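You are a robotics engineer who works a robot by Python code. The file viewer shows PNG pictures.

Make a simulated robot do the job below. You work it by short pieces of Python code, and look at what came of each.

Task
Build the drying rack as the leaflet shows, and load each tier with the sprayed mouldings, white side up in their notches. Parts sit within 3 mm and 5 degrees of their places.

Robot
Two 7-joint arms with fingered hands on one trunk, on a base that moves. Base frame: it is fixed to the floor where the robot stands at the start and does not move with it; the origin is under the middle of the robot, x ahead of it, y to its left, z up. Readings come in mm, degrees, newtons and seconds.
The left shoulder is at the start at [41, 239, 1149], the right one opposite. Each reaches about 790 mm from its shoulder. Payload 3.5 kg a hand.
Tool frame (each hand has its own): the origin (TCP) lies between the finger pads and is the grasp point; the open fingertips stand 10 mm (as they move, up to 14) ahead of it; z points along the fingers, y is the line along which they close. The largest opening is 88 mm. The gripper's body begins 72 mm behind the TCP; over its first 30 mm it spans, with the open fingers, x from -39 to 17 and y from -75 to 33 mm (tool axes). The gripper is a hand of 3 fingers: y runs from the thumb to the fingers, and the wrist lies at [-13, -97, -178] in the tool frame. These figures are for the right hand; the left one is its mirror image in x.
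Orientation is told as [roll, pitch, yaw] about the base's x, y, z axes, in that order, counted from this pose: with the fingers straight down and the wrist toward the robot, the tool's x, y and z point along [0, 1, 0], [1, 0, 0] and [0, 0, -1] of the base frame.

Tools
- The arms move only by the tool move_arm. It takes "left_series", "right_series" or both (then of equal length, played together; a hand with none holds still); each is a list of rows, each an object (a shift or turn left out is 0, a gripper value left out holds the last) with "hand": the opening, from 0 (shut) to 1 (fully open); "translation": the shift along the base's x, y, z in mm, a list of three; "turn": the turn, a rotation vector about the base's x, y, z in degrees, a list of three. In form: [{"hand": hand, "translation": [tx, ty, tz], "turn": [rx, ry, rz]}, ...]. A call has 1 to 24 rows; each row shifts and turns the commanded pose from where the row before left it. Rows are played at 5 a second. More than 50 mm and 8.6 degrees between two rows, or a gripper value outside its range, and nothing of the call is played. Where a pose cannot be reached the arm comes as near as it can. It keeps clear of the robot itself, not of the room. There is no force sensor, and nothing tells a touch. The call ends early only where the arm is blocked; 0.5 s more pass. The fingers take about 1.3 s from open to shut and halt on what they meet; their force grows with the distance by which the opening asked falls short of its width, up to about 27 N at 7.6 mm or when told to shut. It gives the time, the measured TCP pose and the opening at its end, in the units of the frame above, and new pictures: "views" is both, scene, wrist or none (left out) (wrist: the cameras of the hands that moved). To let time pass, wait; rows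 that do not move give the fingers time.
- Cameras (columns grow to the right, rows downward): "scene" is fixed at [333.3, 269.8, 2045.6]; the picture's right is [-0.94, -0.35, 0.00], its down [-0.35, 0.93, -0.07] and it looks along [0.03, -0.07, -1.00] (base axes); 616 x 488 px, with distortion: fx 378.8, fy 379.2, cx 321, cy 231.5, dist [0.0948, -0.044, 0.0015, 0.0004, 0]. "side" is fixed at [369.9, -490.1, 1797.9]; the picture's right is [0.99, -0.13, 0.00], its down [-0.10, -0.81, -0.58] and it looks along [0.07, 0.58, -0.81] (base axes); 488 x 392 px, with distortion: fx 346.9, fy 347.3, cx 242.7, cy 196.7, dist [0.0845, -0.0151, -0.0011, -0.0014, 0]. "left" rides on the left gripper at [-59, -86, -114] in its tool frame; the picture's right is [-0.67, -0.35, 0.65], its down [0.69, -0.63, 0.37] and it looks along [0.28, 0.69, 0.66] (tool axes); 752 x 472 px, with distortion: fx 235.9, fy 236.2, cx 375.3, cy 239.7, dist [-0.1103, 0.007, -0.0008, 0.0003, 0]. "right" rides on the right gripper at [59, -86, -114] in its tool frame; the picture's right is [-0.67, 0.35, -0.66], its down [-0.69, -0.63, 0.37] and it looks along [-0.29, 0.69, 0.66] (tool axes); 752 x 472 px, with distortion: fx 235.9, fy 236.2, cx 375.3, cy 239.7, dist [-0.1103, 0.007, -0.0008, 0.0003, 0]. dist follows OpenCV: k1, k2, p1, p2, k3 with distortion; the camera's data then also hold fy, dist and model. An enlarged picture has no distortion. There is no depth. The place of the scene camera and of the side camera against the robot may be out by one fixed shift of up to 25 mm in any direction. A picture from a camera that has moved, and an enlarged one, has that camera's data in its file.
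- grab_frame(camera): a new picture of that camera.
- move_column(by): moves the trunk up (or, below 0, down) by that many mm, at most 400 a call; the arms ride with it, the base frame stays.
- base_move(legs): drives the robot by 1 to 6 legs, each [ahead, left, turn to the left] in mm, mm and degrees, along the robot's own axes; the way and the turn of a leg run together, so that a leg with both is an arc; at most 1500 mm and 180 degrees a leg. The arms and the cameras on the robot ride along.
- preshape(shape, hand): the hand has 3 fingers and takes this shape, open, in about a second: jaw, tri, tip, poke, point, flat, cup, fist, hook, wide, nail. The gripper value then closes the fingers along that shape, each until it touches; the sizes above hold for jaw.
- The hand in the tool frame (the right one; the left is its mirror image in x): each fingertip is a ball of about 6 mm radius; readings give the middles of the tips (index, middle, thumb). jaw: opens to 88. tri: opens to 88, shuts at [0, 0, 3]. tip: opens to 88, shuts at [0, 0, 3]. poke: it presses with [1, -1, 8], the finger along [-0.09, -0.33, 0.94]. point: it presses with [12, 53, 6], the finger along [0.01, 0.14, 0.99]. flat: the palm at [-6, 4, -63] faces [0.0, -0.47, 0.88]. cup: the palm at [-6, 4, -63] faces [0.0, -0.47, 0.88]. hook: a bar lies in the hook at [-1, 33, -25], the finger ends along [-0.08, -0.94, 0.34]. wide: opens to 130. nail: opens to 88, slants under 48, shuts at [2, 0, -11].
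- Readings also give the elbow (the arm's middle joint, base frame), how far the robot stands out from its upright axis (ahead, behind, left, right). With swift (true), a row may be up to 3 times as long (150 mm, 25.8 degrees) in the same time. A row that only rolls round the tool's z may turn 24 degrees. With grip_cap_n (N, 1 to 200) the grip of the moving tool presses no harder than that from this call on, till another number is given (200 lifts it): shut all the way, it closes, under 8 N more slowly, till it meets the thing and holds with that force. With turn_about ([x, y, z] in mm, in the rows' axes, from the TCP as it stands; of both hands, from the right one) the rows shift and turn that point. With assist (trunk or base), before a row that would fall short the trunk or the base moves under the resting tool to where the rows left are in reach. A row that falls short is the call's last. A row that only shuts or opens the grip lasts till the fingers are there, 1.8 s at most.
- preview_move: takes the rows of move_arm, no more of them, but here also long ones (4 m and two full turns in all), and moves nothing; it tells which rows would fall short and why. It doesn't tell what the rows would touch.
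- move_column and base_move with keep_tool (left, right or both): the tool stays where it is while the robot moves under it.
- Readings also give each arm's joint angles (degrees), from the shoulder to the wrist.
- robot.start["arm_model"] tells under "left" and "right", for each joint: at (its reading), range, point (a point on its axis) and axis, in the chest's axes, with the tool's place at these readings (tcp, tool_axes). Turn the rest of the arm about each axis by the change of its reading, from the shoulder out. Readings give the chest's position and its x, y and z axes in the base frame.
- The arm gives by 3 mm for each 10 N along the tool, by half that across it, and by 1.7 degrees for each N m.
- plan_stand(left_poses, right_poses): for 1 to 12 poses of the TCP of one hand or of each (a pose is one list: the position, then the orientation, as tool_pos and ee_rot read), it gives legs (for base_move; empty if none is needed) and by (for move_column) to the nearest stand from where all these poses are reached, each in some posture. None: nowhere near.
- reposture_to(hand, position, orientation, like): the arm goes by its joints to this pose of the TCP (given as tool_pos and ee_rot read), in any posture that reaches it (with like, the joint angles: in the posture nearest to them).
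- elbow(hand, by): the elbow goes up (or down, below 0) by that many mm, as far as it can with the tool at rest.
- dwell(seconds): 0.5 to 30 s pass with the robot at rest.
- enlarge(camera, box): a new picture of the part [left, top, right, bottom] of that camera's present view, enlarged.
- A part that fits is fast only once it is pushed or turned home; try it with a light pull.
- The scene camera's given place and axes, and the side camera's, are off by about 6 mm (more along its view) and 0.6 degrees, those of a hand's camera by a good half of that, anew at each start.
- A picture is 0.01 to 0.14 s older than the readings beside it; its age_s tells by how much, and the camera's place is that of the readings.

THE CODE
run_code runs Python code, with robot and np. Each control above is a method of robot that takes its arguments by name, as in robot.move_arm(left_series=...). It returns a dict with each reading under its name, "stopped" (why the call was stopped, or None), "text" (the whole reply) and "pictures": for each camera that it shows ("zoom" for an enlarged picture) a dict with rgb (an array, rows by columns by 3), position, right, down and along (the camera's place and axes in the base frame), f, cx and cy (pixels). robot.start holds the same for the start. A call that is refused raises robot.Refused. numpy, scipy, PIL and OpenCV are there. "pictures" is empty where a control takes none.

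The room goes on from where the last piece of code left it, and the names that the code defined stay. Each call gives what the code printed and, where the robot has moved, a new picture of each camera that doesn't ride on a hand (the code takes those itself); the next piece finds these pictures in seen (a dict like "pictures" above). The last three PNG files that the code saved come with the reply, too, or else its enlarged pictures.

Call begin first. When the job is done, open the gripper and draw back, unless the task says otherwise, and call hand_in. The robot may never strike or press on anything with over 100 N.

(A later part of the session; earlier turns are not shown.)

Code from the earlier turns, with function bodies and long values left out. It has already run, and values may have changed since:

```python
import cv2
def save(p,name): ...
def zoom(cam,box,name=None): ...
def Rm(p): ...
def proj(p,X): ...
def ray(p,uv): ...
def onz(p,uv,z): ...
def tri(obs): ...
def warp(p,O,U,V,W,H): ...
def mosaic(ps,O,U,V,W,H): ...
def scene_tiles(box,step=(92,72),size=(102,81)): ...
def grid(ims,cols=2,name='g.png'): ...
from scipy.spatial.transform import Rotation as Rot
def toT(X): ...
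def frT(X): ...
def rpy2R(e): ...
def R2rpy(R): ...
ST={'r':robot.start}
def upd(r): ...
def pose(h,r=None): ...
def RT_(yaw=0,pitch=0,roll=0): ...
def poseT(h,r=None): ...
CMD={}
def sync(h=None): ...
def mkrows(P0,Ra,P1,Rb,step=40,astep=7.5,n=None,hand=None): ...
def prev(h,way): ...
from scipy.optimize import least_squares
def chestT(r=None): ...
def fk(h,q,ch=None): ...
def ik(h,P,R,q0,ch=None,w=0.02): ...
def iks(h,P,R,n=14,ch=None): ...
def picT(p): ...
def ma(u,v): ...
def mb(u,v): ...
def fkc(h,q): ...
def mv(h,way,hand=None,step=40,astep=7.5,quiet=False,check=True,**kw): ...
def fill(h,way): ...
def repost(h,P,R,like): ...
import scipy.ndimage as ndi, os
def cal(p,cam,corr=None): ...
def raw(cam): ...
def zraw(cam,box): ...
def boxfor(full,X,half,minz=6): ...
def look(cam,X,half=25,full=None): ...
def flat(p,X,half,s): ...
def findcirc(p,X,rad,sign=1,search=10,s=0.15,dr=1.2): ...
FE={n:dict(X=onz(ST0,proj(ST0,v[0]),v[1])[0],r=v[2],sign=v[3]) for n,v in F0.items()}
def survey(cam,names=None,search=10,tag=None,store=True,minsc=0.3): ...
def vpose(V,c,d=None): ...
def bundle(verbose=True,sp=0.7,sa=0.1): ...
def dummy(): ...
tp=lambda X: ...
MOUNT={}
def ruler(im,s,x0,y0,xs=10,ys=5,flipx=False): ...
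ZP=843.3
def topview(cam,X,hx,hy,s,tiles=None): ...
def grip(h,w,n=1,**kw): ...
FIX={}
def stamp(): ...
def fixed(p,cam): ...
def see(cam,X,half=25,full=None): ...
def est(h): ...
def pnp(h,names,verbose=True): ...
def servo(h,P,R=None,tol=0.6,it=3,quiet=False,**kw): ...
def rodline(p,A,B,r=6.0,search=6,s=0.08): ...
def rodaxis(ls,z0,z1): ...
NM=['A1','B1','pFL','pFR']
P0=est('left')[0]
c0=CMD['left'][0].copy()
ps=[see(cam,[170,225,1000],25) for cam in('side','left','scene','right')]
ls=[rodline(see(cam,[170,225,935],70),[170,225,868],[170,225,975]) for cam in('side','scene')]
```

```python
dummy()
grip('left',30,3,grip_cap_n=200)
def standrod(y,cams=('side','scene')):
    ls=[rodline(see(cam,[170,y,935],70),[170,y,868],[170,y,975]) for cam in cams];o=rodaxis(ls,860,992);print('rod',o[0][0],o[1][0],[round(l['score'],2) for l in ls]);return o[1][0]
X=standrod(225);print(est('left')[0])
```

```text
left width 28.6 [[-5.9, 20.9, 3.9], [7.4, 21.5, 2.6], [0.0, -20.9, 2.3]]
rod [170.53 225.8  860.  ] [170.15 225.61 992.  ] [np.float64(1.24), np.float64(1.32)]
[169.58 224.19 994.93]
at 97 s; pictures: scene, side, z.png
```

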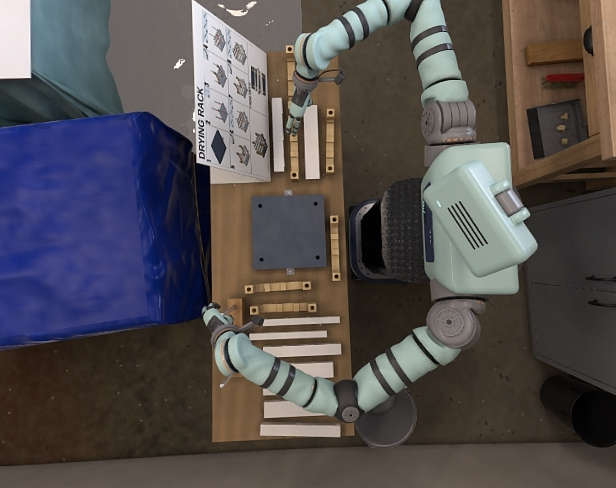

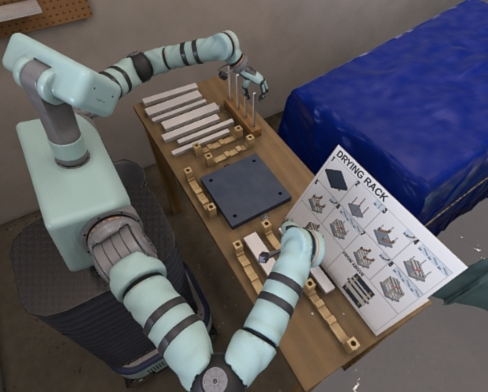

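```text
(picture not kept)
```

```python
for w in (16,10,6):
    grip('left',w,3);X=standrod(225);P,R=est('left');print('in tool',(X-P)@R)
ps=[see(cam,[170,225,1000],25) for cam in('left','right')]
def small(p,f=.6): return cv2.resize(p['rgb'],None,fx=f,fy=f,interpolation=cv2.INTER_AREA)
grid([small(p) for p in ps if p],2,'a.png')
```

```text
left width 15.2 [[-8.3, 13.8, 2.8], [6.8, 14.6, 3.3], [-0.5, -13.9, 2.9]]
rod [170.42 225.82 860.  ] [170.27 225.58 992.  ] [np.float64(1.24), np.float64(1.31)]
in tool [ 1.55 -0.19  2.93]
left width 11.0 [[-6.9, 10.6, 2.2], [7.1, 10.3, 2.4], [-0.5, -8.5, 1.1]]
rod [169.51 225.21 860.  ] [172.34 223.32 992.  ] [np.float64(1.24), np.float64(1.24)]
in tool [0.89 2.84 2.83]
left width 8.5 [[-6.6, 9.5, 2.4], [8.7, 9.2, 3.1], [-0.7, -7.3, 0.7]]
rod [169.55 225.19 860.  ] [172.77 223.21 992.  ] [np.float64(1.24), np.float64(1.26)]
in tool [1.02 3.19 2.97]
at 101 s; pictures: scene, side, a.png
```

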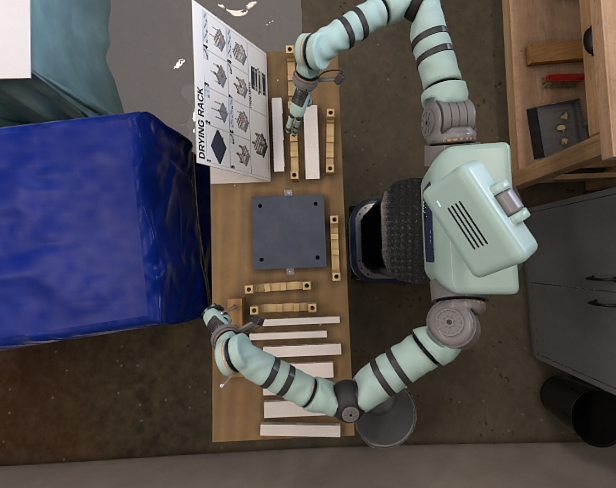

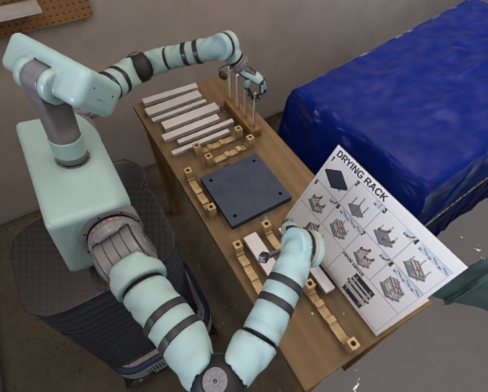

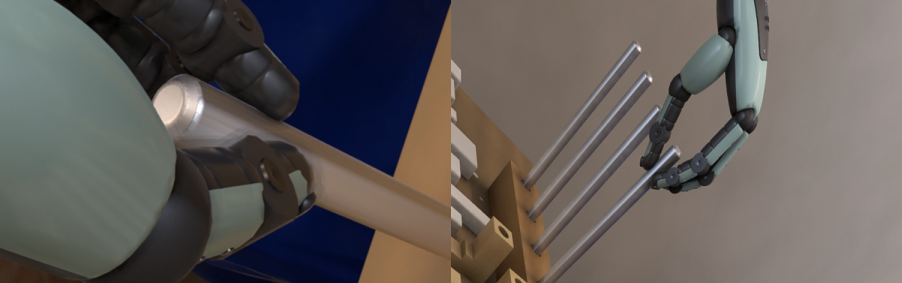

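```python
dummy()
grip('left',18,3)
X=standrod(225);R=RT_(-35);servo('left',np.r_[X[:2],995.5]-R@[0.5,3,0],tol=.6,it=4)
for w in (11,4.5):
    grip('left',w,3)
X=standrod(225);P,R=est('left');print('in tool',(X-P)@R)
def rodtop(X,cams=('side','left','scene')):
    ims=[]
    for cam in cams:
        p=see(cam,X,18)
        if p is None: continue
        n=np.cross([0,0,1],X-p['position']);n/=np.linalg.norm(n);s=.15
        im,m=warp(p,X-15*n+[0,0,25],n*s,np.array([0,0,-s]),200,330);ims.append(ruler(im,s,-15,X[2]+25,5,5))
    return ims
i1=rodtop(np.r_[X[:2],1010],('side',))
mv('left',(CMD['left'][0]+[0,0,15],None),step=5)
i2=rodtop(np.r_[X[:2],1025],('side',));grid(i1+i2,2,'a.png');print(ST['r']['left_fingertips'])
```

```text
left width 18.4 [[-6.7, 14.7, 2.9], [7.6, 14.7, 3.2], [-0.2, -16.0, 3.0]]
rod [168.81 225.54 860.  ] [168.78 225.76 992.  ] [np.float64(1.25), np.float64(1.38)]
servo left [166.3 226.5 997. ] err [ 0.3 -0.6  1.5] rot [-0.03  0.01  0.11] n 3
left width 11.4 [[-7.8, 9.6, 3.7], [7.2, 10.4, 2.0], [0.3, -8.3, 0.9]]
left width 7.5 [[-8.3, 9.1, 2.7], [6.6, 10.7, 2.2], [-1.3, -6.5, 0.8]]
rod [169.06 225.26 860.  ] [169.95 224.37 992.  ] [np.float64(1.26), np.float64(1.23)]
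in tool [0.19 4.1  5.11]
left at [ 166.9  228.2 1010.5] err [0.2 0.8 0.7] rot [0.  0.  0.1] w 6.1 elb [-155.  424. 1116.] q [ 72.  55. -41.  78. 101. -82.  23.]
[[-6.5, 9.1, 3.5], [6.9, 9.0, 2.9], [-0.9, -8.3, 1.6]]
at 109 s; pictures: scene, side, z.png, a.png
```

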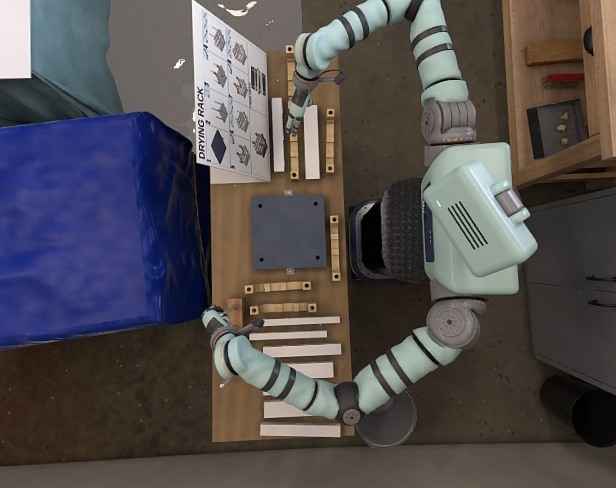

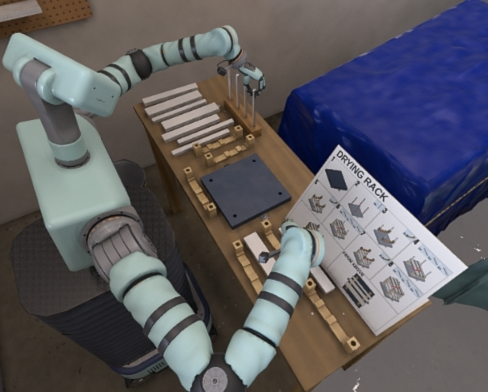

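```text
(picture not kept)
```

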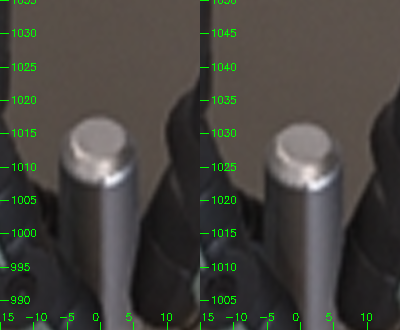

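```python
upd(robot.dwell(seconds=4));print(ST['r']['left_gripper_width'],ST['r']['left_fingertips'])
i1=rodtop(np.r_[X[:2],1025],('side',))
mv('left',(CMD['left'][0]+[0,0,32],None),step=6)
P,R=est('left');Xt=P+R@[0.2,4,0]
ls=[rodline(see(cam,Xt-[0,0,80],75),Xt-[0,0,155],Xt-[0,0,20],search=8) for cam in('side','scene','left','right')]
o=rodaxis(ls,Xt[2]-165,Xt[2]);print(P,o,[round(l['score'],2) for l in ls],ST['r']['left_fingertips'])
i2=rodtop(np.r_[o[1][0][:2],1057],('side',));i3=rodtop(np.r_[o[0][0][:2],875],('side','right'))
grid(i1+i2+i3+[l['vis'] for l in ls],8,'a.png')
```

```text
7.8 [[-6.5, 9.1, 3.5], [8.1, 8.9, 3.3], [-0.3, -6.8, 1.7]]
left at [ 166.5  227.  1042.2] err [-0.2 -0.3  0.4] rot [0.  0.  0.1] w 7.8 elb [-150.  426. 1133.] q [ 76.  56. -41.  78. 104. -86.  24.]
[ 167.08  227.42 1042.4 ] [(array([162.08, 225.61, 877.4 ]), array([ 0.57,  0.33, -0.27, -0.71])), (array([ 169.28,  226.51, 1042.4 ]), array([ 0.33,  0.31, -0.23, -0.48]))] [np.float64(1.33), np.float64(1.32), np.float64(1.35), np.float64(1.27)] [[-6.5, 9.1, 3.5], [8.1, 8.9, 3.3], [-0.3, -6.8, 1.7]]
at 114 s; pictures: scene, side, a.png
```

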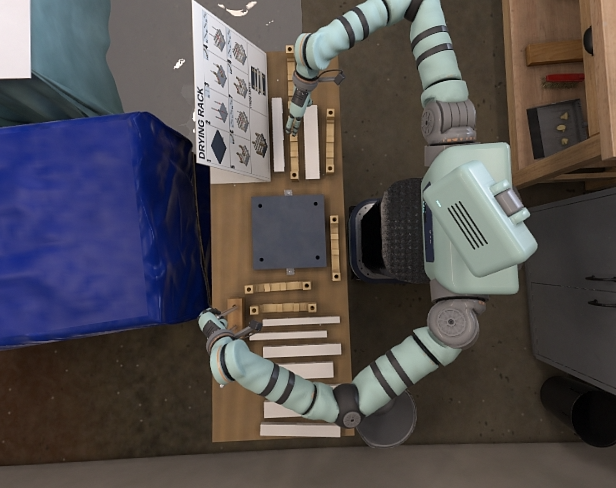

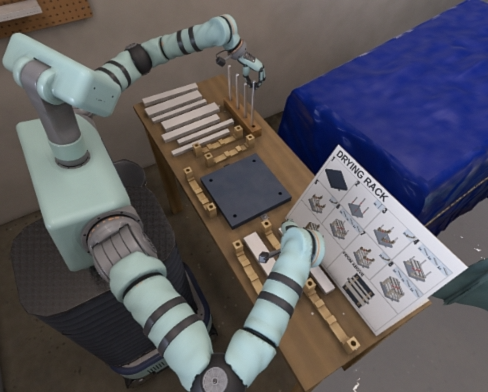

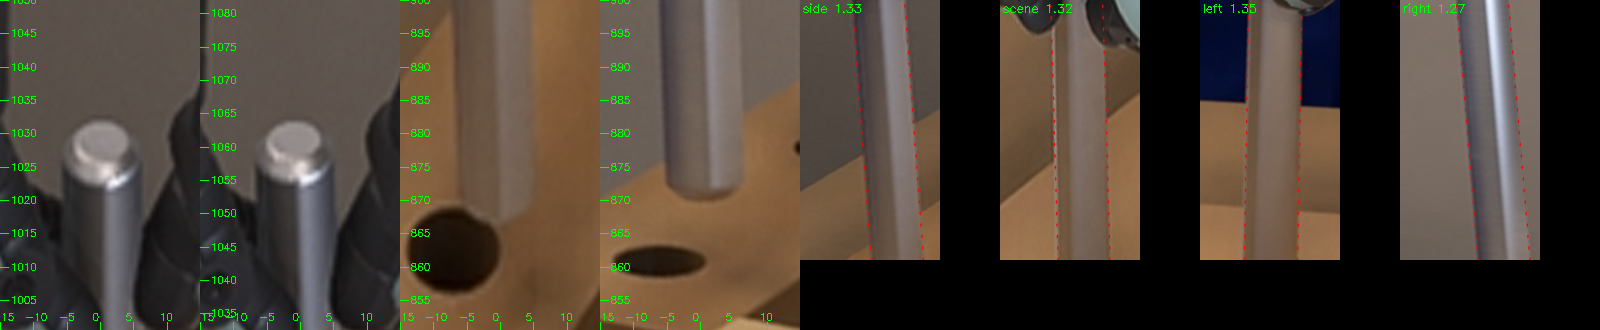

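```python
ROD={}
def setrod(h,o):
    P,R=est(h);a,b=o[0][0],o[1][0];u=(b-a)/np.linalg.norm(b-a)
    G=a+u*((P[2]-a[2])/u[2]);ROD['g']=(G-P)@R;ROD['u']=u@R
setrod('left',o);ROD['len']=172.0   # from the TCP's height down to the tip
PN={'left':['pFL','pNL','pFR','pNR','D1','B1'],'right':['pFL','pNL','pFR','pNR','D1','F1','C2']}
def measrod(h='left',cams=('side','scene','left','right'),search=5,skip=(),show=True):
    for c in cams:
        if c in PN and not(c in FIX and FIX[c][0]==stamp()): pnp(c,[n for n in PN[c] if n not in skip],False)
    P,R=est(h);G=P+R@ROD['g'];u=R@ROD['u'];L=ROD['len'];ls=[]
    lo=min(L-8,(G[2]-ZP-8))
    for cam in cams:
        p=see(cam,G-u*(lo+20)/2,70)
        if p is None: continue
        l=rodline(p,G-u*lo,G-u*20,search=search)
        if l['score']>1.0 and abs(l['r']-6)<.35: ls.append(l)
    o=rodaxis(ls,G[2]-L,G[2]);setrod(h,o)
    tip=o[0][0];u=o[1][0]-tip;u/=np.linalg.norm(u)
    print('tip',tip.round(2),'tilt',np.degrees(u[:2]).round(2),'res',o[0][1].round(2),[l['cam'] for l in ls],'g',ROD['g'].round(1),'w',ST['r'][h+'_gripper_width'])
    ROD['vis']=[l['vis'] for l in ls]
    return tip,u
def plumb(h,tip,u,target,step=10):
    # turn the hand so that the rod stands upright, with its tip at target
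    P,R=est(h);ax=np.cross(u,[0,0,1]);D=Rot.from_rotvec(ax).as_matrix()
    P2=np.array(target)+D@(P-tip)
    mv(h,(CMD[h][0]+P2-P,D@CMD[h][1]),step=step,astep=2,quiet=True)
mv('left',[(CMD['left'][0]+[0,0,35],None),([88,-85,1075],None)],step=20)
tip,u=measrod(search=8)
plumb('left',tip,u,[88,-85,ZP+15]);tip,u=measrod()
grid(ROD['vis'],4,'a.png')
```

```text
left at [  88.8  -84.1 1075.5] err [0.8 0.9 0.5] rot [0.  0.  0.1] w 7.8 elb [ -90.  239. 1176.] q [ 97.  24. -56.  77.  92. -92.  65.]
tip [ 81.51 -85.85 903.53] tilt [3.6 0.3] res [-0.01  0.    0.01] ['side', 'left', 'right'] g [ 1.   3.2 -0. ] w 7.8
tip [ 87.52 -84.88 858.08] tilt [0.4  0.14] res [ 0.07  0.   -0.08] ['side', 'left', 'right'] g [0.8 2.9 0.2] w 7.8
at 121 s; pictures: scene, side, a.png
```

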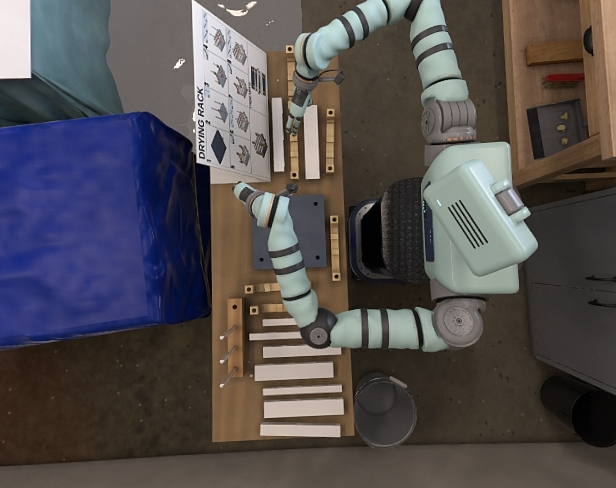

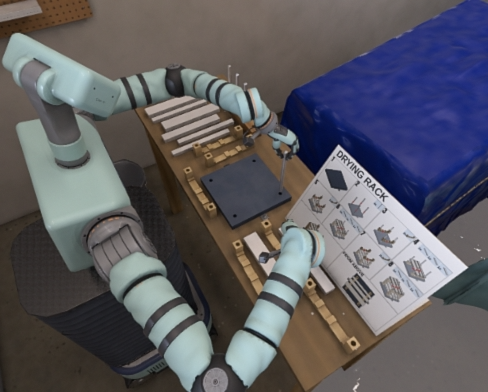

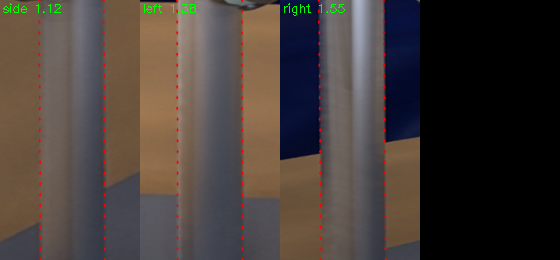

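```python
def aim(h,hole,z,tol=0.7,it=4,**kw):
    for i in range(it):
        tip,u=measrod(h,**kw);e=np.r_[hole,z]-tip
        if np.hypot(*e[:2])<tol and abs(e[2])<1.5 and np.degrees(np.hypot(*u[:2]))<0.8: return tip,u
        if np.degrees(np.hypot(*u[:2]))>0.5: plumb(h,tip,u,np.r_[hole,z],step=6)
        else: mv(h,(CMD[h][0]+e,None),step=6,quiet=True,check=False)
    return measrod(h,**kw)
hole=np.array([88,-85.]);CS=('side','left','right')
mv('left',(CMD['left'][0]+[0.6,0,-11.5],None),step=6,quiet=True)
tip,u=aim('left',hole,ZP+3,cams=CS,skip=('pFR',))
i0=rodtop(tip,('right',))
mv('left',(CMD['left'][0]+[0,0,-9],None),step=3,quiet=True)
tip,u=measrod(cams=CS,skip=('pFR',))
grid(i0+rodtop(np.r_[hole,ZP],('right','side'))+rodtop(tip+u*190,('side','right')),5,'a.png')
```

```text
tip [ 87.76 -85.6  848.08] tilt [0.43 0.18] res [-0.05 -0.    0.05] ['side', 'left', 'right'] g [0.8 3.1 0.2] w 7.5
tip [ 89.89 -89.91 845.75] tilt [-0.57  1.56] res [-0.87 -0.05  0.91] ['side', 'left', 'right'] g [0.5 2.5 0.1] w 6.9
tip [ 89.59 -84.83 845.7 ] tilt [-0.59 -0.14] res [-0.21 -0.01  0.21] ['side', 'left', 'right'] g [0.4 2.4 0.1] w 6.4
tip [ 89.36 -83.17 845.86] tilt [-0.36 -0.77] res [-0.1 -0.   0.1] ['side', 'left', 'right'] g [0.3 2.2 0. ] w 5.9
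tip [ 86.43 -80.76 847.21] tilt [ 0.56 -1.14] res [-0.18 -0.    0.19] ['side', 'left', 'right'] g [0.3 2.5 0.1] w 8.0
tip [ 81.9  -79.2  841.95] tilt [ 1.66 -1.79] res [-0.  0.] ['left', 'right'] g [0.3 2.5 0.1] w 7.6
at 126 s; pictures: scene, side, a.png
```

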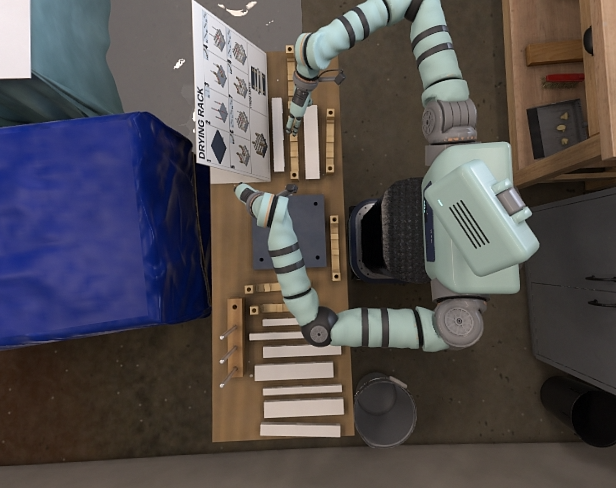

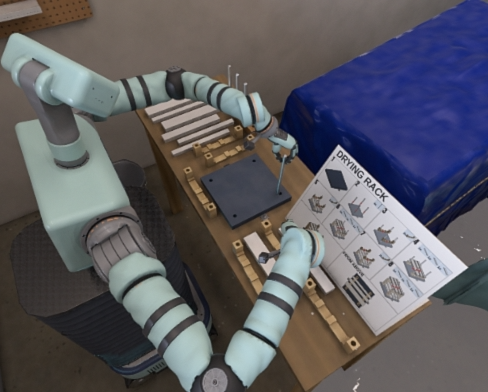

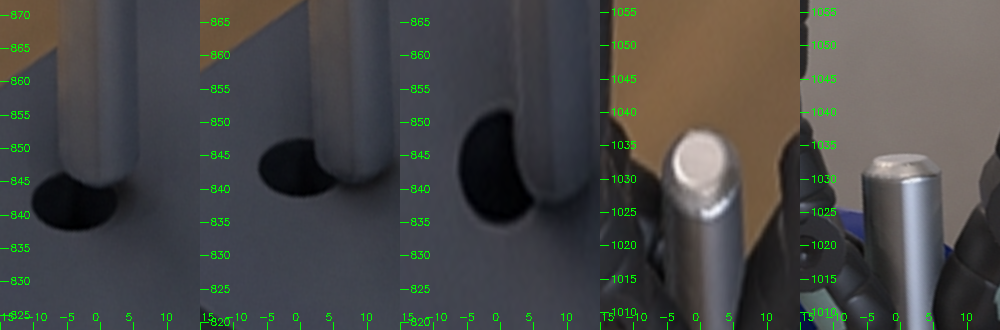

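```python
dummy()
mv('left',(CMD['left'][0]+[0,0,16],None),step=4);ROD['len']=171
def quickrod(h='left',cams=('side','left'),search=8):
    P,R=est(h);G=P+R@ROD['g'];u=R@ROD['u'];ls=[]
    for cam in cams:
        p=see(cam,G-u*90,70);l=rodline(p,G-u*155,G-u*20,search=search);ls.append(l)
    o=rodaxis(ls,G[2]-ROD['len'],G[2]);return o[0][0],o[1][0],[round(l['score'],2) for l in ls]
for i in range(7):
    print(stamp(),quickrod(cams=('left','right')),ST['r']['left_gripper_width'],ST['r']['left_fingertips'])
    upd(robot.dwell(seconds=0.5 if i<4 else 2.1))
```

```text
left at [  86.2  -82.3 1025.3] err [ 2.   1.2 -0.1] rot [ 0.   0.2 -0. ] w 7.5 elb [ -95.  249. 1147.] q [ 92.  24. -59.  82.  84. -89.  67.]
126.9 (array([ 88.02, -82.48, 854.82]), array([  87.95,  -84.35, 1025.82]), [np.float64(1.33), np.float64(1.57)]) 7.5 [[-6.5, 9.1, 3.5], [7.0, 9.2, 2.4], [0.0, -8.1, 1.7]]
127.4 (array([ 83.3 , -82.82, 854.74]), array([  88.06,  -84.46, 1025.74]), [np.float64(1.39), np.float64(1.54)]) 7.1 [[-6.5, 9.1, 3.5], [7.0, 9.2, 2.4], [0.0, -8.1, 1.7]]
127.9 (array([ 81.35, -84.87, 854.68]), array([  87.94,  -84.64, 1025.68]), [np.float64(1.39), np.float64(1.55)]) 7.1 [[-6.5, 9.1, 3.5], [7.0, 9.2, 2.4], [0.0, -8.1, 1.7]]
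128.4 (array([ 81.71, -86.43, 854.68]), array([  87.84,  -84.56, 1025.68]), [np.float64(1.41), np.float64(1.58)]) 7.1 [[-6.5, 9.1, 3.5], [7.0, 9.2, 2.4], [0.0, -8.1, 1.7]]
128.9 (array([ 81.74, -86.35, 854.68]), array([  87.85,  -84.54, 1025.68]), [np.float64(1.39), np.float64(1.56)]) 7.0 [[-6.5, 9.1, 3.5], [7.0, 9.2, 2.4], [0.0, -8.1, 1.7]]
131.0 (array([ 83.42, -83.59, 854.63]), array([  87.85,  -84.92, 1025.63]), [np.float64(1.37), np.float64(1.55)]) 6.7 [[-7.2, 9.8, 2.8], [7.0, 9.2, 2.4], [-0.9, -7.6, 1.6]]
133.1 (array([ 87.17, -79.55, 854.63]), array([  88.07,  -84.46, 1025.63]), [np.float64(1.34), np.float64(1.56)]) 5.9 [[-7.6, 8.8, 2.6], [7.6, 8.9, 2.9], [-0.2, -8.3, 2.6]]
at 135 s; pictures: scene, side, z.png
```

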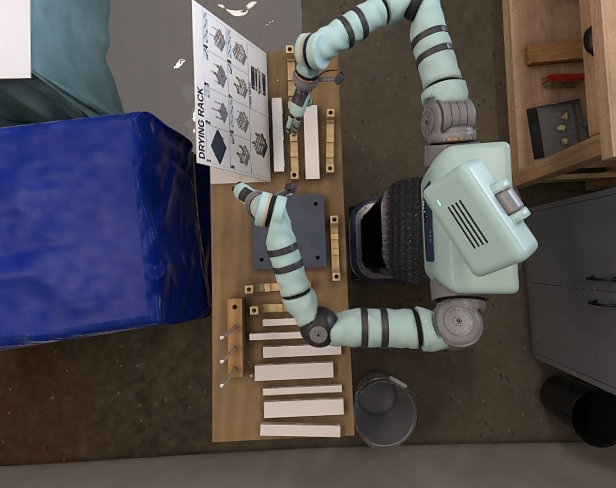

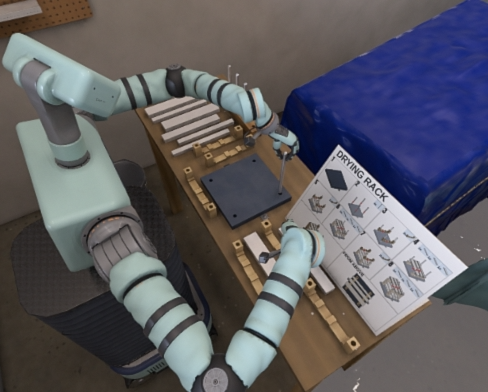

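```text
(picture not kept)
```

```python
def enter(hole,hn,h='left',tries=8,cams=('side','left','right')):
    hole=np.array(hole,float)
    for k in range(tries):
        tip,u=measrod(h,cams=cams,skip=(hn,),search=8);e=hole-tip[:2];d=np.hypot(*e)
        if tip[2]<ZP-1.5 and d<1.0: print('entered');return True
        if tip[2]<ZP+0.5 and d>1.6:
            mv(h,(CMD[h][0]+[0,0,7],None),step=7,quiet=True,check=False);continue
        if d<1.6 and tip[2]<ZP+5:
            mv(h,(CMD[h][0]+np.r_[e*(tip[2]>ZP),ZP-3.5-tip[2]],None),step=5,quiet=True,check=False)
        else:
            mv(h,(CMD[h][0]+np.r_[e,ZP+2.5-tip[2]],None),step=12,quiet=True,check=False)
    return False
ok=enter([88,-85],'pFR')
P,R=est('left');G=P+R@ROD['g']
grid(rodtop(np.r_[88,-85,ZP],('right','side'))+rodtop(G+[0,0,18],('right',)),5,'a.png')
```

```text
tip [ 83.74 -85.12 854.78] tilt [1.38 0.41] res [-0.16 -0.    0.16] ['side', 'left', 'right'] g [0.3 2.2 0.1] w 6.9
tip [ 87.92 -80.51 846.5 ] tilt [ 1.47 -1.38] res [-0.11 -0.    0.11] ['side', 'left', 'right'] g [0.  2.5 0. ] w 5.9
tip [ 92.67 -84.84 845.08] tilt [ 0.14 -1.56] res [-0.06 -0.    0.06] ['side', 'left', 'right'] g [0.  2.2 0. ] w 6.1
tip [ 86.98 -84.26 845.56] tilt [ 0.58 -1.34] res [-0.47 -0.01  0.47] ['side', 'left', 'right'] g [0.2 2.6 0.1] w 6.2
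tip [ 87.64 -84.68 840.63] tilt [ 0.67 -1.42] res [-0.05 -0.    0.05] ['side', 'left', 'right'] g [0.4 2.7 0.1] w 7.0
entered
at 138 s; pictures: scene, side, a.png
```

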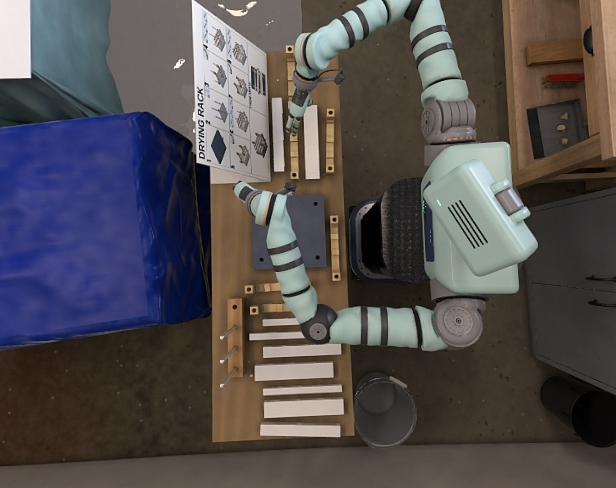

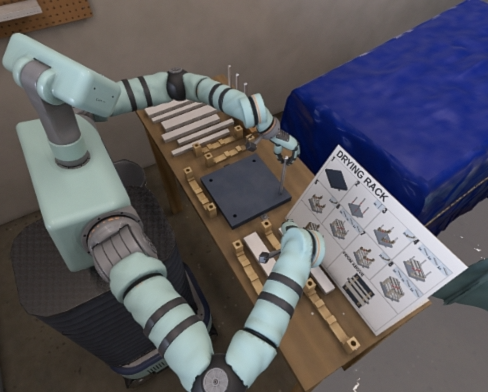

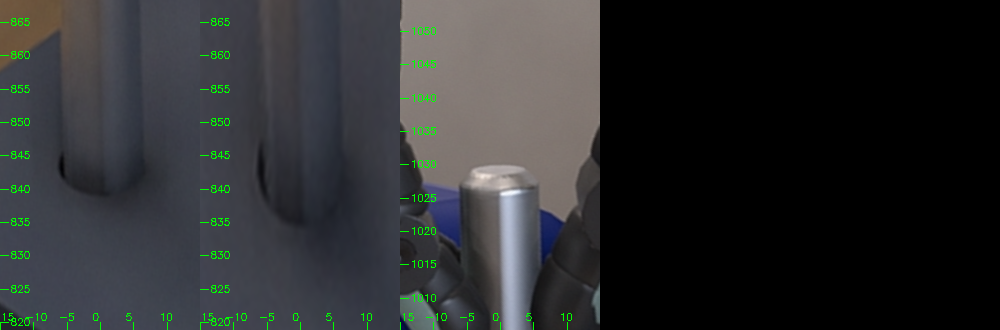

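```python
def upright(hole,hn,dz,h='left'):
    tip,u=measrod(h,cams=('side','left','right'),skip=(hn,));G=tip+u*ROD['len']
    mv(h,(CMD[h][0]+np.r_[np.array(hole)-G[:2],dz],None),step=3,quiet=True,check=False)
def topimg(cam='right'):
    P,R=est('left');G=P+R@ROD['g'];print('TCP z',P[2].round(1),'cmd',CMD['left'][0][2].round(1));return rodtop(G+[0,0,18],(cam,))
hole=[88,-85];ims=[]
upright(hole,'pFR',-2);upright(hole,'pFR',-7);ims+=topimg()
upright(hole,'pFR',-7);ims+=topimg()
upright(hole,'pFR',-5);ims+=topimg()
grid(ims,5,'a.png')
```

```text
tip [ 87.63 -84.68 840.63] tilt [ 0.69 -1.42] res [-0.05 -0.    0.05] ['side', 'left', 'right'] g [0.5 2.7 0.1] w 7.0
tip [ 87.75 -84.62 838.11] tilt [-0.13 -0.59] res [-0.05 -0.    0.05] ['side', 'left', 'right'] g [0.3 2.7 0.1] w 7.0
TCP z 1002.4 cmd 1001.7
tip [ 87.7  -84.67 831.07] tilt [0.05 0.2 ] res [ 0.  0. -0.] ['side', 'left', 'right'] g [0.1 2.4 0. ] w 7.2
TCP z 995.9 cmd 994.7
tip [ 87.54 -84.68 824.82] tilt [ 0.13 -0.05] res [ 0.05  0.   -0.05] ['side', 'left', 'right'] g [0.4 2.9 0.1] w 7.2
TCP z 994.6 cmd 989.7
at 142 s; pictures: scene, side, a.png
```

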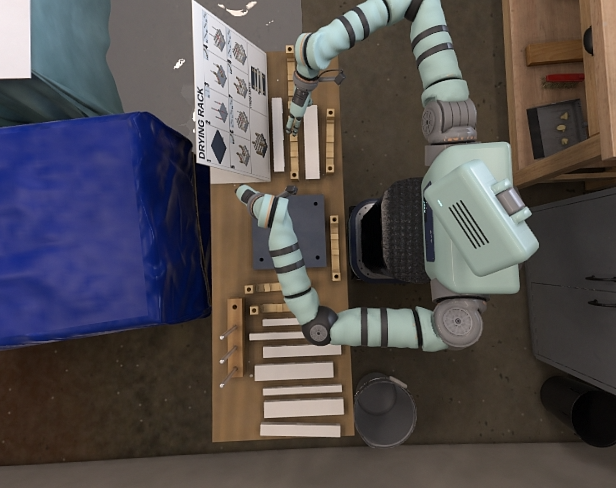

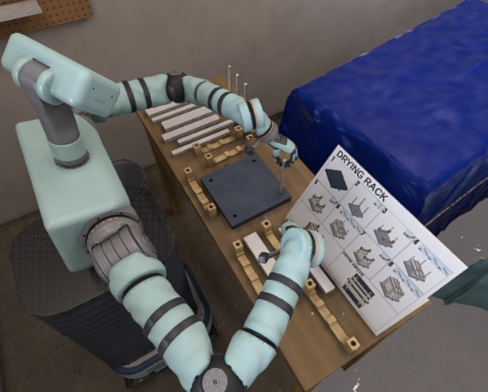

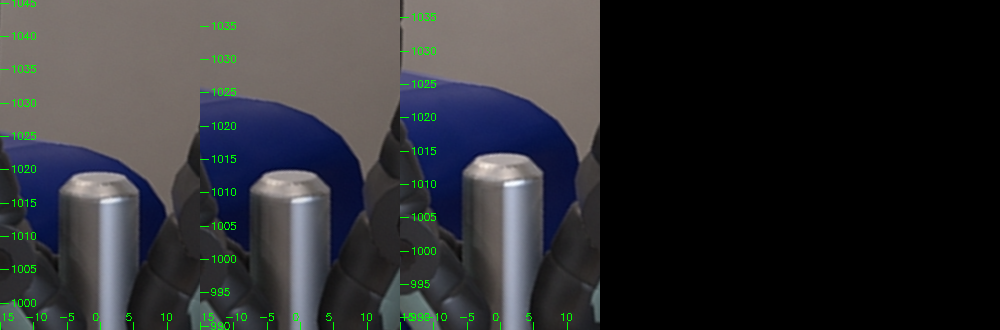

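```python
def placedrod(hole,cams=('side','right')):
    ls=[rodline(see(cam,np.r_[hole,930],85),np.r_[hole,855],np.r_[hole,1003],search=7) for cam in cams]
    o=rodaxis(ls,ZP,1013);print('placed',o[0][0].round(2),o[1][0].round(2),[round(l['score'],2) for l in ls]);return o[1][0]
def release_rod():
    mv('left',(CMD['left'][0]+[0,0,3],None),quiet=True,check=False)
    grip('left',16,2);grip('left',44,2)
    mv('left',(np.r_[CMD['left'][0][:2],1060],None),step=15,quiet=True)
def pickrod(y,yaw=-35):
    R=RT_(yaw);X=np.array([170,y,995.5]);Pg=X-R@[0.3,3.3,0]
    mv('left',[(np.r_[Pg[:2],1060],R)],step=35,quiet=True)
    mv('left',(Pg,R),step=15,quiet=True);servo('left',Pg,tol=.7,it=4)
    for w in (18,11,4.5): grip('left',w,3)
    X=standrod(y);P,R=est('left');print('in tool',(X-P)@R)
    ROD['g']=np.r_[((X-P)@R)[:2],0];ROD['u']=np.array([0,0,-1.]);ROD['len']=P[2]-823.3
release_rod();pnp('right',PN['right'][:2]+PN['right'][3:]);Xr=placedrod([88,-85]);ims=rodtop(Xr,('right','side'))
pickrod(285)
grid(ims+[small(see('left',[170,285,1000],25))],3,'a.png')
```

```text
left width 16.4 [[-7.0, 14.4, 3.3], [6.7, 14.4, 3.2], [0.5, -13.7, 2.0]]
left width 43.5 [[-7.4, 28.3, 3.7], [6.7, 28.1, 2.6], [0.3, -28.3, 2.1]]
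pnp right ['pNL', 'pNR', 'D1', 'F1', 'C2'] [-0.02  0.   -0.05 -0.15  0.42 -0.15] maxres 0.09
placed [ 87.97 -84.97 843.3 ] [  87.98  -84.96 1013.  ] [np.float64(1.04), np.float64(1.5)]
servo left [166.5 286.4 995.2] err [-0.6 -0.3 -0.3] rot [-0.05 -0.2  -0.12] n 1
left width 15.5 [[-6.8, 13.3, 3.3], [7.3, 13.0, 3.7], [-0.2, -12.4, 2.5]]
left width 9.9 [[-6.6, 8.8, 2.9], [7.6, 11.0, 3.0], [-0.6, -8.8, 1.9]]
left width 7.2 [[-7.0, 6.8, 2.1], [7.4, 10.0, 2.3], [0.8, -6.9, 0.5]]
rod [169.34 286.18 860.  ] [170.   285.51 992.  ] [np.float64(1.23), np.float64(0.98)]
in tool [1.33 3.12 2.73]
at 156 s; pictures: scene, side, a.png
```

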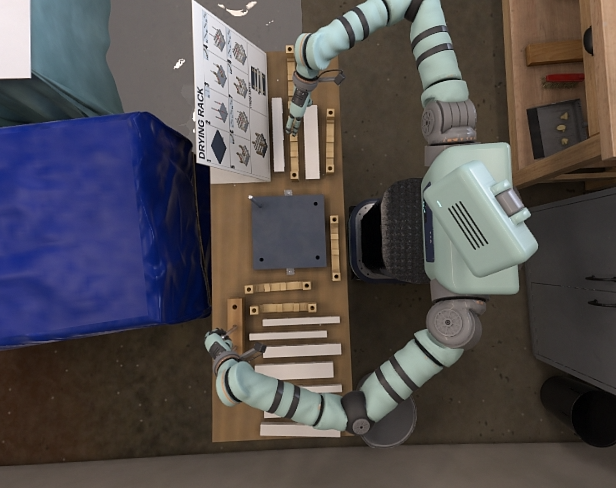

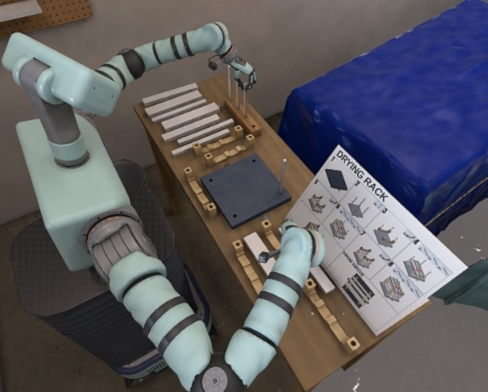

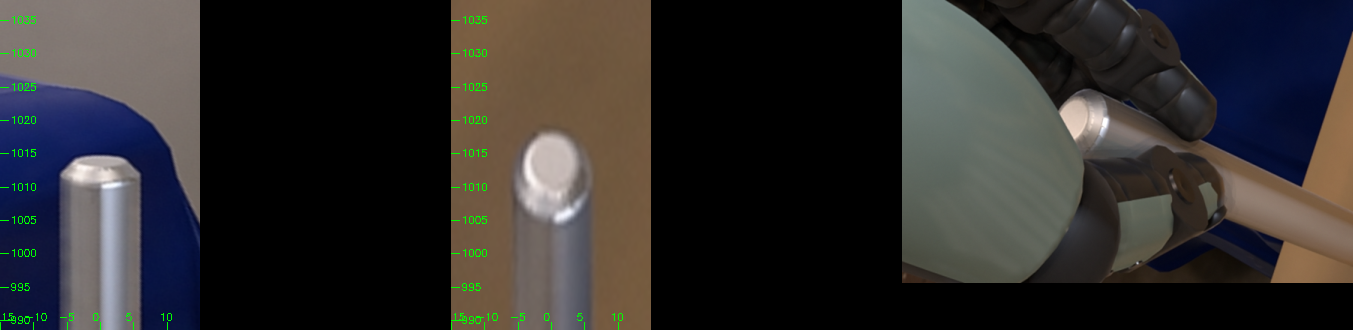

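```python
def carryrod(hole,hn,via=()):
    mv('left',(CMD['left'][0]+[0,0,45],None),step=6,quiet=True)
    mv('left',[(np.r_[CMD['left'][0][:2],1075],None)]+[(np.r_[v,1075],None) for v in via]+[(np.r_[hole,1075],None)],step=20)
    tip,u=measrod(search=12,cams=('side','left','right'))
    plumb('left',tip,u,np.r_[hole,ZP+10])
    ok=enter(hole,hn)
    P,R=est('left');G=P+R@ROD['g']
    return ok,rodtop(np.r_[hole,ZP],('right','side'))+rodtop(G+[0,0,18],('right',))
PN['left']=['pFL','pNL','pNR','D1','B1','C2','F1'];PN['right']=['pFL','pNL','pNR','D1','F1','C2']
hole=[-88,-85];ok,ims=carryrod(hole,'pNR');grid(ims,3,'a.png')
```

```text
left at [ -86.6  -85.8 1075. ] err [ 1.4 -0.8  0. ] rot [ 0.1 -0.1 -0.1] w 6.9 elb [ -97.  259. 1225.] q [ 106.   31.  -64.  115.  100. -102.  105.]
tip [-89.35 -87.69 904.1 ] tilt [2.22 0.73] res [-0.9   0.25  0.81] ['side', 'left', 'right'] g [2.3 2.4 0. ] w 6.9
tip [-89.97 -83.8  854.34] tilt [ 0.48 -0.52] res [ 0.12 -0.03 -0.11] ['side', 'left', 'right'] g [2.3 2.7 0.1] w 6.9
tip [-87.83 -85.82 845.07] tilt [ 0.41 -0.24] res [ 0.02 -0.01 -0.02] ['side', 'left', 'right'] g [2.3 2.5 0.1] w 6.9
tip [-88.36 -84.67 839.6 ] tilt [ 0.57 -0.36] res [-0.02  0.    0.01] ['side', 'left', 'right'] g [2.3 2.6 0.1] w 6.9
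entered
at 168 s; pictures: scene, side, a.png
```

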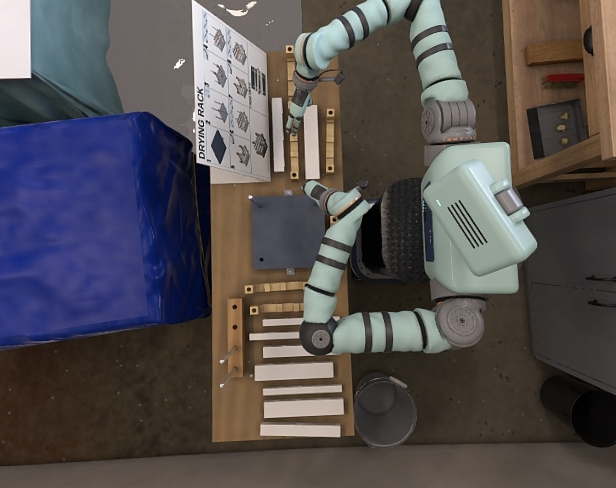

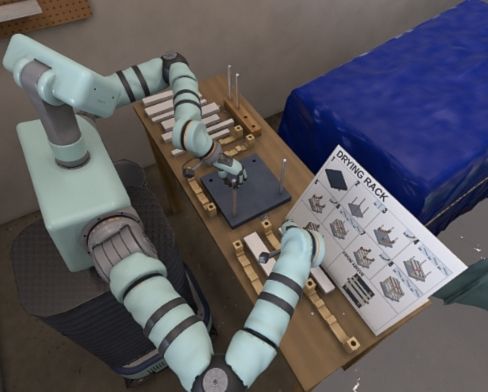

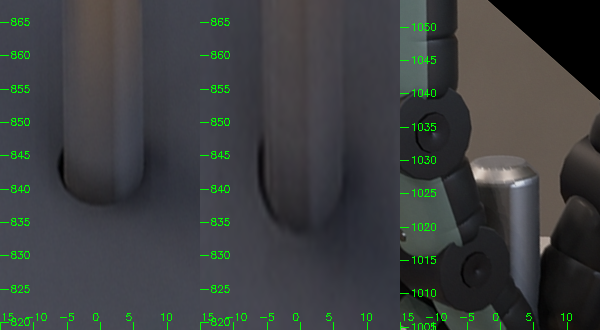

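```python
def seat(hole,hn):
    upright(hole,hn,-2);upright(hole,hn,-7);upright(hole,hn,-6)
    upright(hole,hn,(823.3+ROD['len']-5)-CMD['left'][0][2])
    print('TCP z',est('left')[0][2].round(1),'cmd',CMD['left'][0][2].round(1))
    release_rod();pnp('right',[n for n in PN['right'] if n!=hn],False);X=placedrod(hole);return rodtop(X,('right','side'))
ims=seat(hole,'pNR')
PN['left'].remove('pNR');PN['right'].remove('pNR')
pickrod(345)
grid(ims+[small(see('left',[170,345,1000],25))],3,'a.png')
```

```text
tip [-88.35 -84.66 839.6 ] tilt [ 0.54 -0.37] res [-0.05  0.01  0.04] ['side', 'left', 'right'] g [2.3 2.6 0.1] w 6.9
tip [-88.4  -84.72 837.43] tilt [0.26 0.09] res [ 0.01 -0.   -0.01] ['side', 'left', 'right'] g [2.4 2.6 0.1] w 6.9
tip [-88.4  -84.68 830.62] tilt [ 0.07 -0.39] res [-0.02  0.01  0.02] ['side', 'left', 'right'] g [2.2 2.5 0.1] w 6.9
tip [-88.42 -84.71 824.44] tilt [0.07 0.1 ] res [ 0.03 -0.01 -0.02] ['side', 'left', 'right'] g [2.2 2.4 0.1] w 6.9
TCP z 994.0 cmd 989.7
left width 15.1 [[-7.1, 14.1, 4.8], [7.7, 13.8, 3.5], [0.2, -15.4, 3.0]]
left width 41.9 [[-7.8, 27.9, 3.6], [7.7, 27.3, 3.8], [-0.1, -28.3, 2.8]]
placed [-88.04 -85.   843.3 ] [ -88.04  -84.99 1013.  ] [np.float64(1.05), np.float64(1.34)]
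servo left [166.9 346.6 995.3] err [-0.3 -0.  -0.2] rot [ 0.2   0.05 -0.34] n 1
left width 18.1 [[-7.4, 15.2, 2.6], [6.8, 14.7, 3.8], [-0.2, -16.1, 3.5]]
left width 11.9 [[-7.6, 11.0, 3.2], [8.9, 9.2, 1.8], [-0.6, -7.8, 0.8]]
left width 7.3 [[-7.7, 11.7, 2.7], [7.8, 2.9, 1.1], [-1.0, -5.7, 0.9]]
rod [169.15 345.56 860.  ] [169.74 342.28 992.  ] [np.float64(1.32), np.float64(1.04)]
in tool [-1.83  4.69  3.34]
at 187 s; pictures: scene, side, a.png
```

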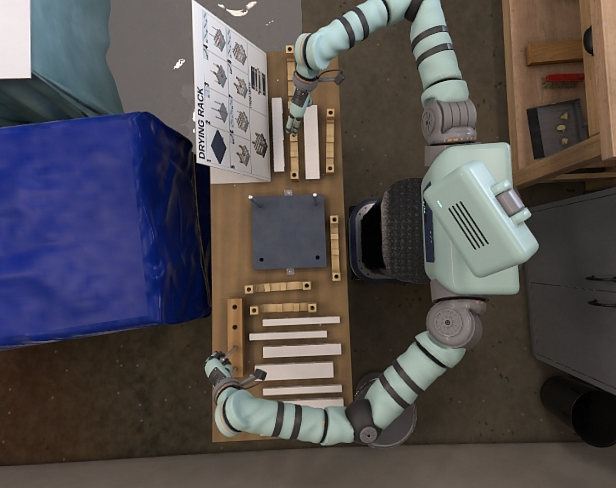

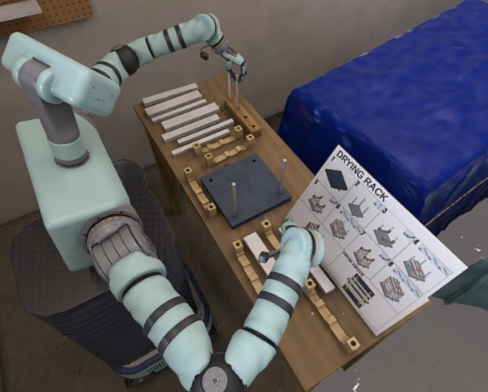

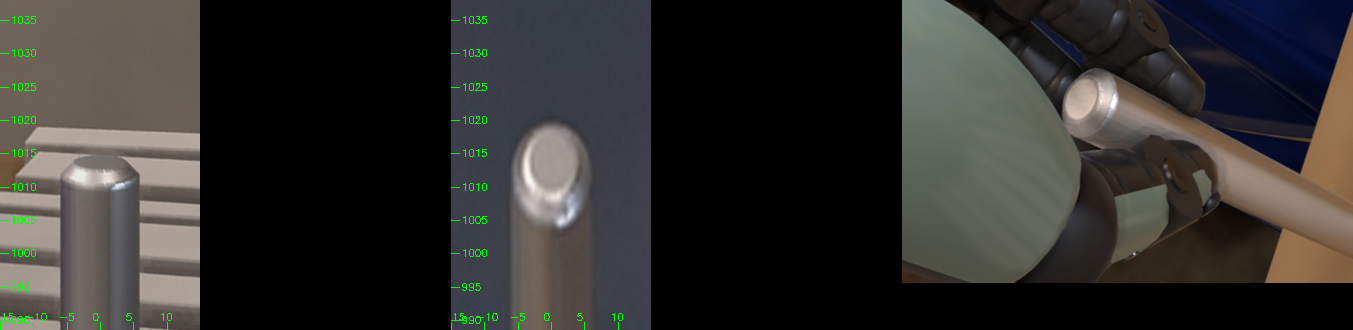

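```python
def regrip(y,bias=1.3,tries=3):
    for k in range(tries):
        grip('left',22,3);X=standrod(y);R=RT_(-35);servo('left',np.r_[X[:2],995.5]-R@[bias,3.3,0],tol=.6,it=4)
        for w in (11,4.5): r=grip('left',w,3)
        X=standrod(y);P,R=est('left');g=(X-P)@R;print('in tool',g)
        ROD['g']=np.r_[g[:2],0];ROD['u']=np.array([0,0,-1.]);ROD['len']=P[2]-823.3
        ft=r['left_fingertips']
        if abs(ft[0][1]-ft[1][1])<3.6: return True
        bias+=0.5*np.sign(ft[0][1]-ft[1][1])
    return False
print(regrip(345))
grid([small(see('left',[170,345,1000],25))],1,'a.png')
```

```text
left width 20.3 [[-6.4, 17.5, 3.1], [7.2, 15.7, 2.6], [-0.4, -16.2, 3.4]]
rod [167.8 343.9 860. ] [169.72 347.41 992.  ] [np.float64(1.29), np.float64(1.11)]
servo left [166.3 348.5 995.6] err [0.  0.3 0.1] rot [ 0.17  0.06 -0.29] n 1
left width 10.6 [[-7.1, 11.1, 3.3], [6.9, 11.4, 3.5], [-0.2, -12.3, 2.7]]
left width 6.5 [[-7.4, 7.9, 3.3], [8.0, 7.8, 3.6], [0.1, -8.1, 1.4]]
rod [167.95 344.28 860.  ] [169.01 348.21 992.  ] [np.float64(1.28), np.float64(1.08)]
in tool [1.23 2.2  3.62]
True
at 191 s; pictures: scene, side, a.png
```

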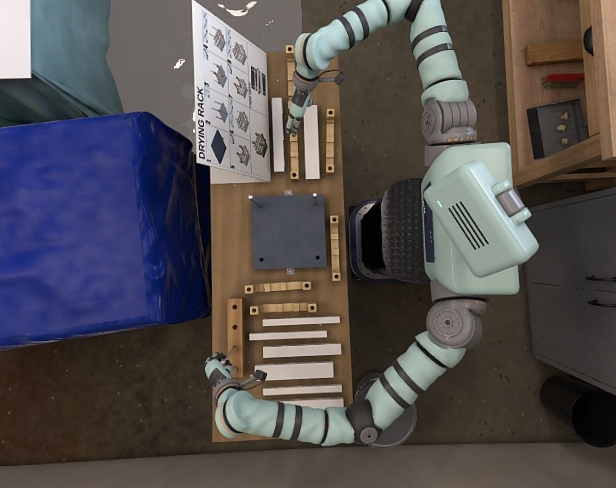

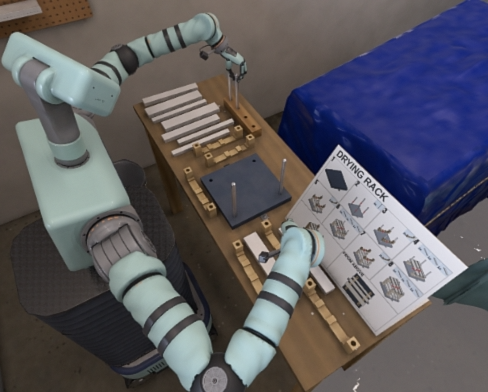

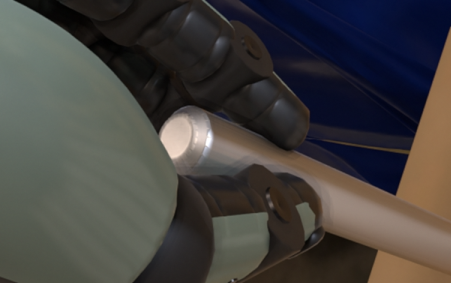

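```python
mv('left',(CMD['left'][0]+[-0.3,-3.3,0],None),quiet=True)
PN['left']=['pFL','pNL','D1','B1','B2','C2','F1','A2'];PN['right']=['pFL','pNL','D1','F1','C2','B1']
hole=[88,85];ok,ims=carryrod(hole,'pFL');grid(ims,3,'a.png')
```

```text
left at [  88.5   83.9 1074.2] err [ 0.5 -1.1 -0.8] rot [ 0.1  0.  -0.3] w 5.8 elb [-126.  388. 1168.] q [ 87.  51. -52.  97. 100. -89.  56.]
tip [ 87.81  84.5  902.53] tilt [ 0.96 -0.28] res [ 1.34 -0.11 -1.29] ['side', 'left', 'right'] g [ 1.1  1.7 -0. ] w 5.8
tip [ 89.35  82.73 853.09] tilt [-0.25  1.15] res [-0.45  0.03  0.44] ['side', 'left', 'right'] g [1.3 1.3 0. ] w 5.6
tip [ 85.    92.12 846.43] tilt [ 0.54 -1.73] res [ 0.08 -0.01 -0.08] ['side', 'left', 'right'] g [1.  2.1 0. ] w 6.2
tip [ 89.7   85.47 845.51] tilt [ 0.29 -1.79] res [ 0.1  -0.01 -0.09] ['side', 'left', 'right'] g [1.3 1.9 0. ] w 5.8
tip [ 85.07  84.24 845.96] tilt [ 1.34 -1.55] res [-0.11  0.01  0.1 ] ['side', 'left', 'right'] g [1.  1.5 0. ] w 4.6
tip [ 89.88  81.59 846.13] tilt [ 0.94 -0.15] res [ 0.43 -0.03 -0.41] ['side', 'left', 'right'] g [1.3 1.9 0. ] w 5.6
tip [ 87.89  85.01 845.7 ] tilt [ 0.6  -0.55] res [-0.1   0.01  0.1 ] ['side', 'left', 'right'] g [1.3 1.7 0. ] w 5.8
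tip [ 87.88  80.3  842.64] tilt [0.61 1.15] res [-0.1   0.01  0.09] ['side', 'left', 'right'] g [1.2 1.6 0. ] w 4.7
tip [ 83.76  86.37 848.21] tilt [ 2.2  -0.75] res [ 0.05 -0.01 -0.05] ['side', 'left', 'right'] g [0.9 1.3 0. ] w 7.3
at 206 s; pictures: scene, side, a.png
```

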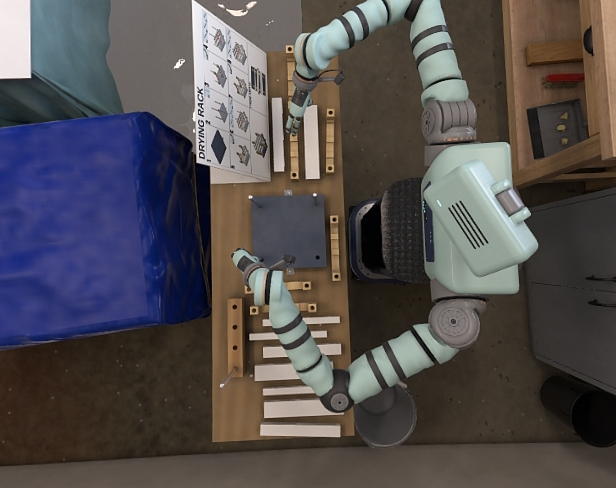

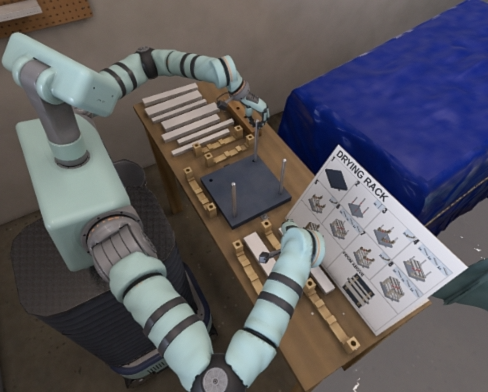

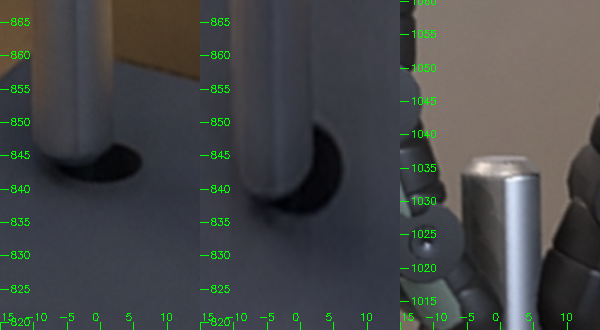

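```python
def quiet(h='left',n=3,maxn=50):
    last=None;c=0;log=[]
    for i in range(maxn):
        r=upd(robot.dwell(seconds=0.5));k=(r[h+'_gripper_width'],str(r[h+'_fingertips']));log.append(k[0])
        c=c+1 if k==last else 0;last=k
        if c>=n:break
    print('quiet' if c>=n else 'not quiet',i,log[-12:]);return c>=n
quiet()
ok=enter(hole,'pFL',tries=6)
P,R=est('left');G=P+R@ROD['g']
grid(rodtop(np.r_[hole,ZP],('right','side'))+rodtop(G+[0,0,18],('right',)),3,'a.png')
```

```text
quiet 27 [5.5, 6.1, 5.9, 4.8, 6.7, 6.4, 4.9, 7.0, 6.4, 6.4, 6.4, 6.4]
tip [ 90.08  80.14 844.95] tilt [1.51 0.55] res [-0.01  0.    0.01] ['side', 'left', 'right'] g [0.8 1.7 0. ] w 6.4
tip [ 88.49  85.04 845.6 ] tilt [1.48 0.37] res [-0.07  0.01  0.06] ['side', 'left', 'right'] g [1.1 2.1 0. ] w 6.4
tip [ 88.23  85.61 839.5 ] tilt [1.72 0.35] res [ 0.1  -0.01 -0.09] ['side', 'left', 'right'] g [0.6 1.8 0. ] w 6.4
entered
at 221 s; pictures: scene, side, a.png
```

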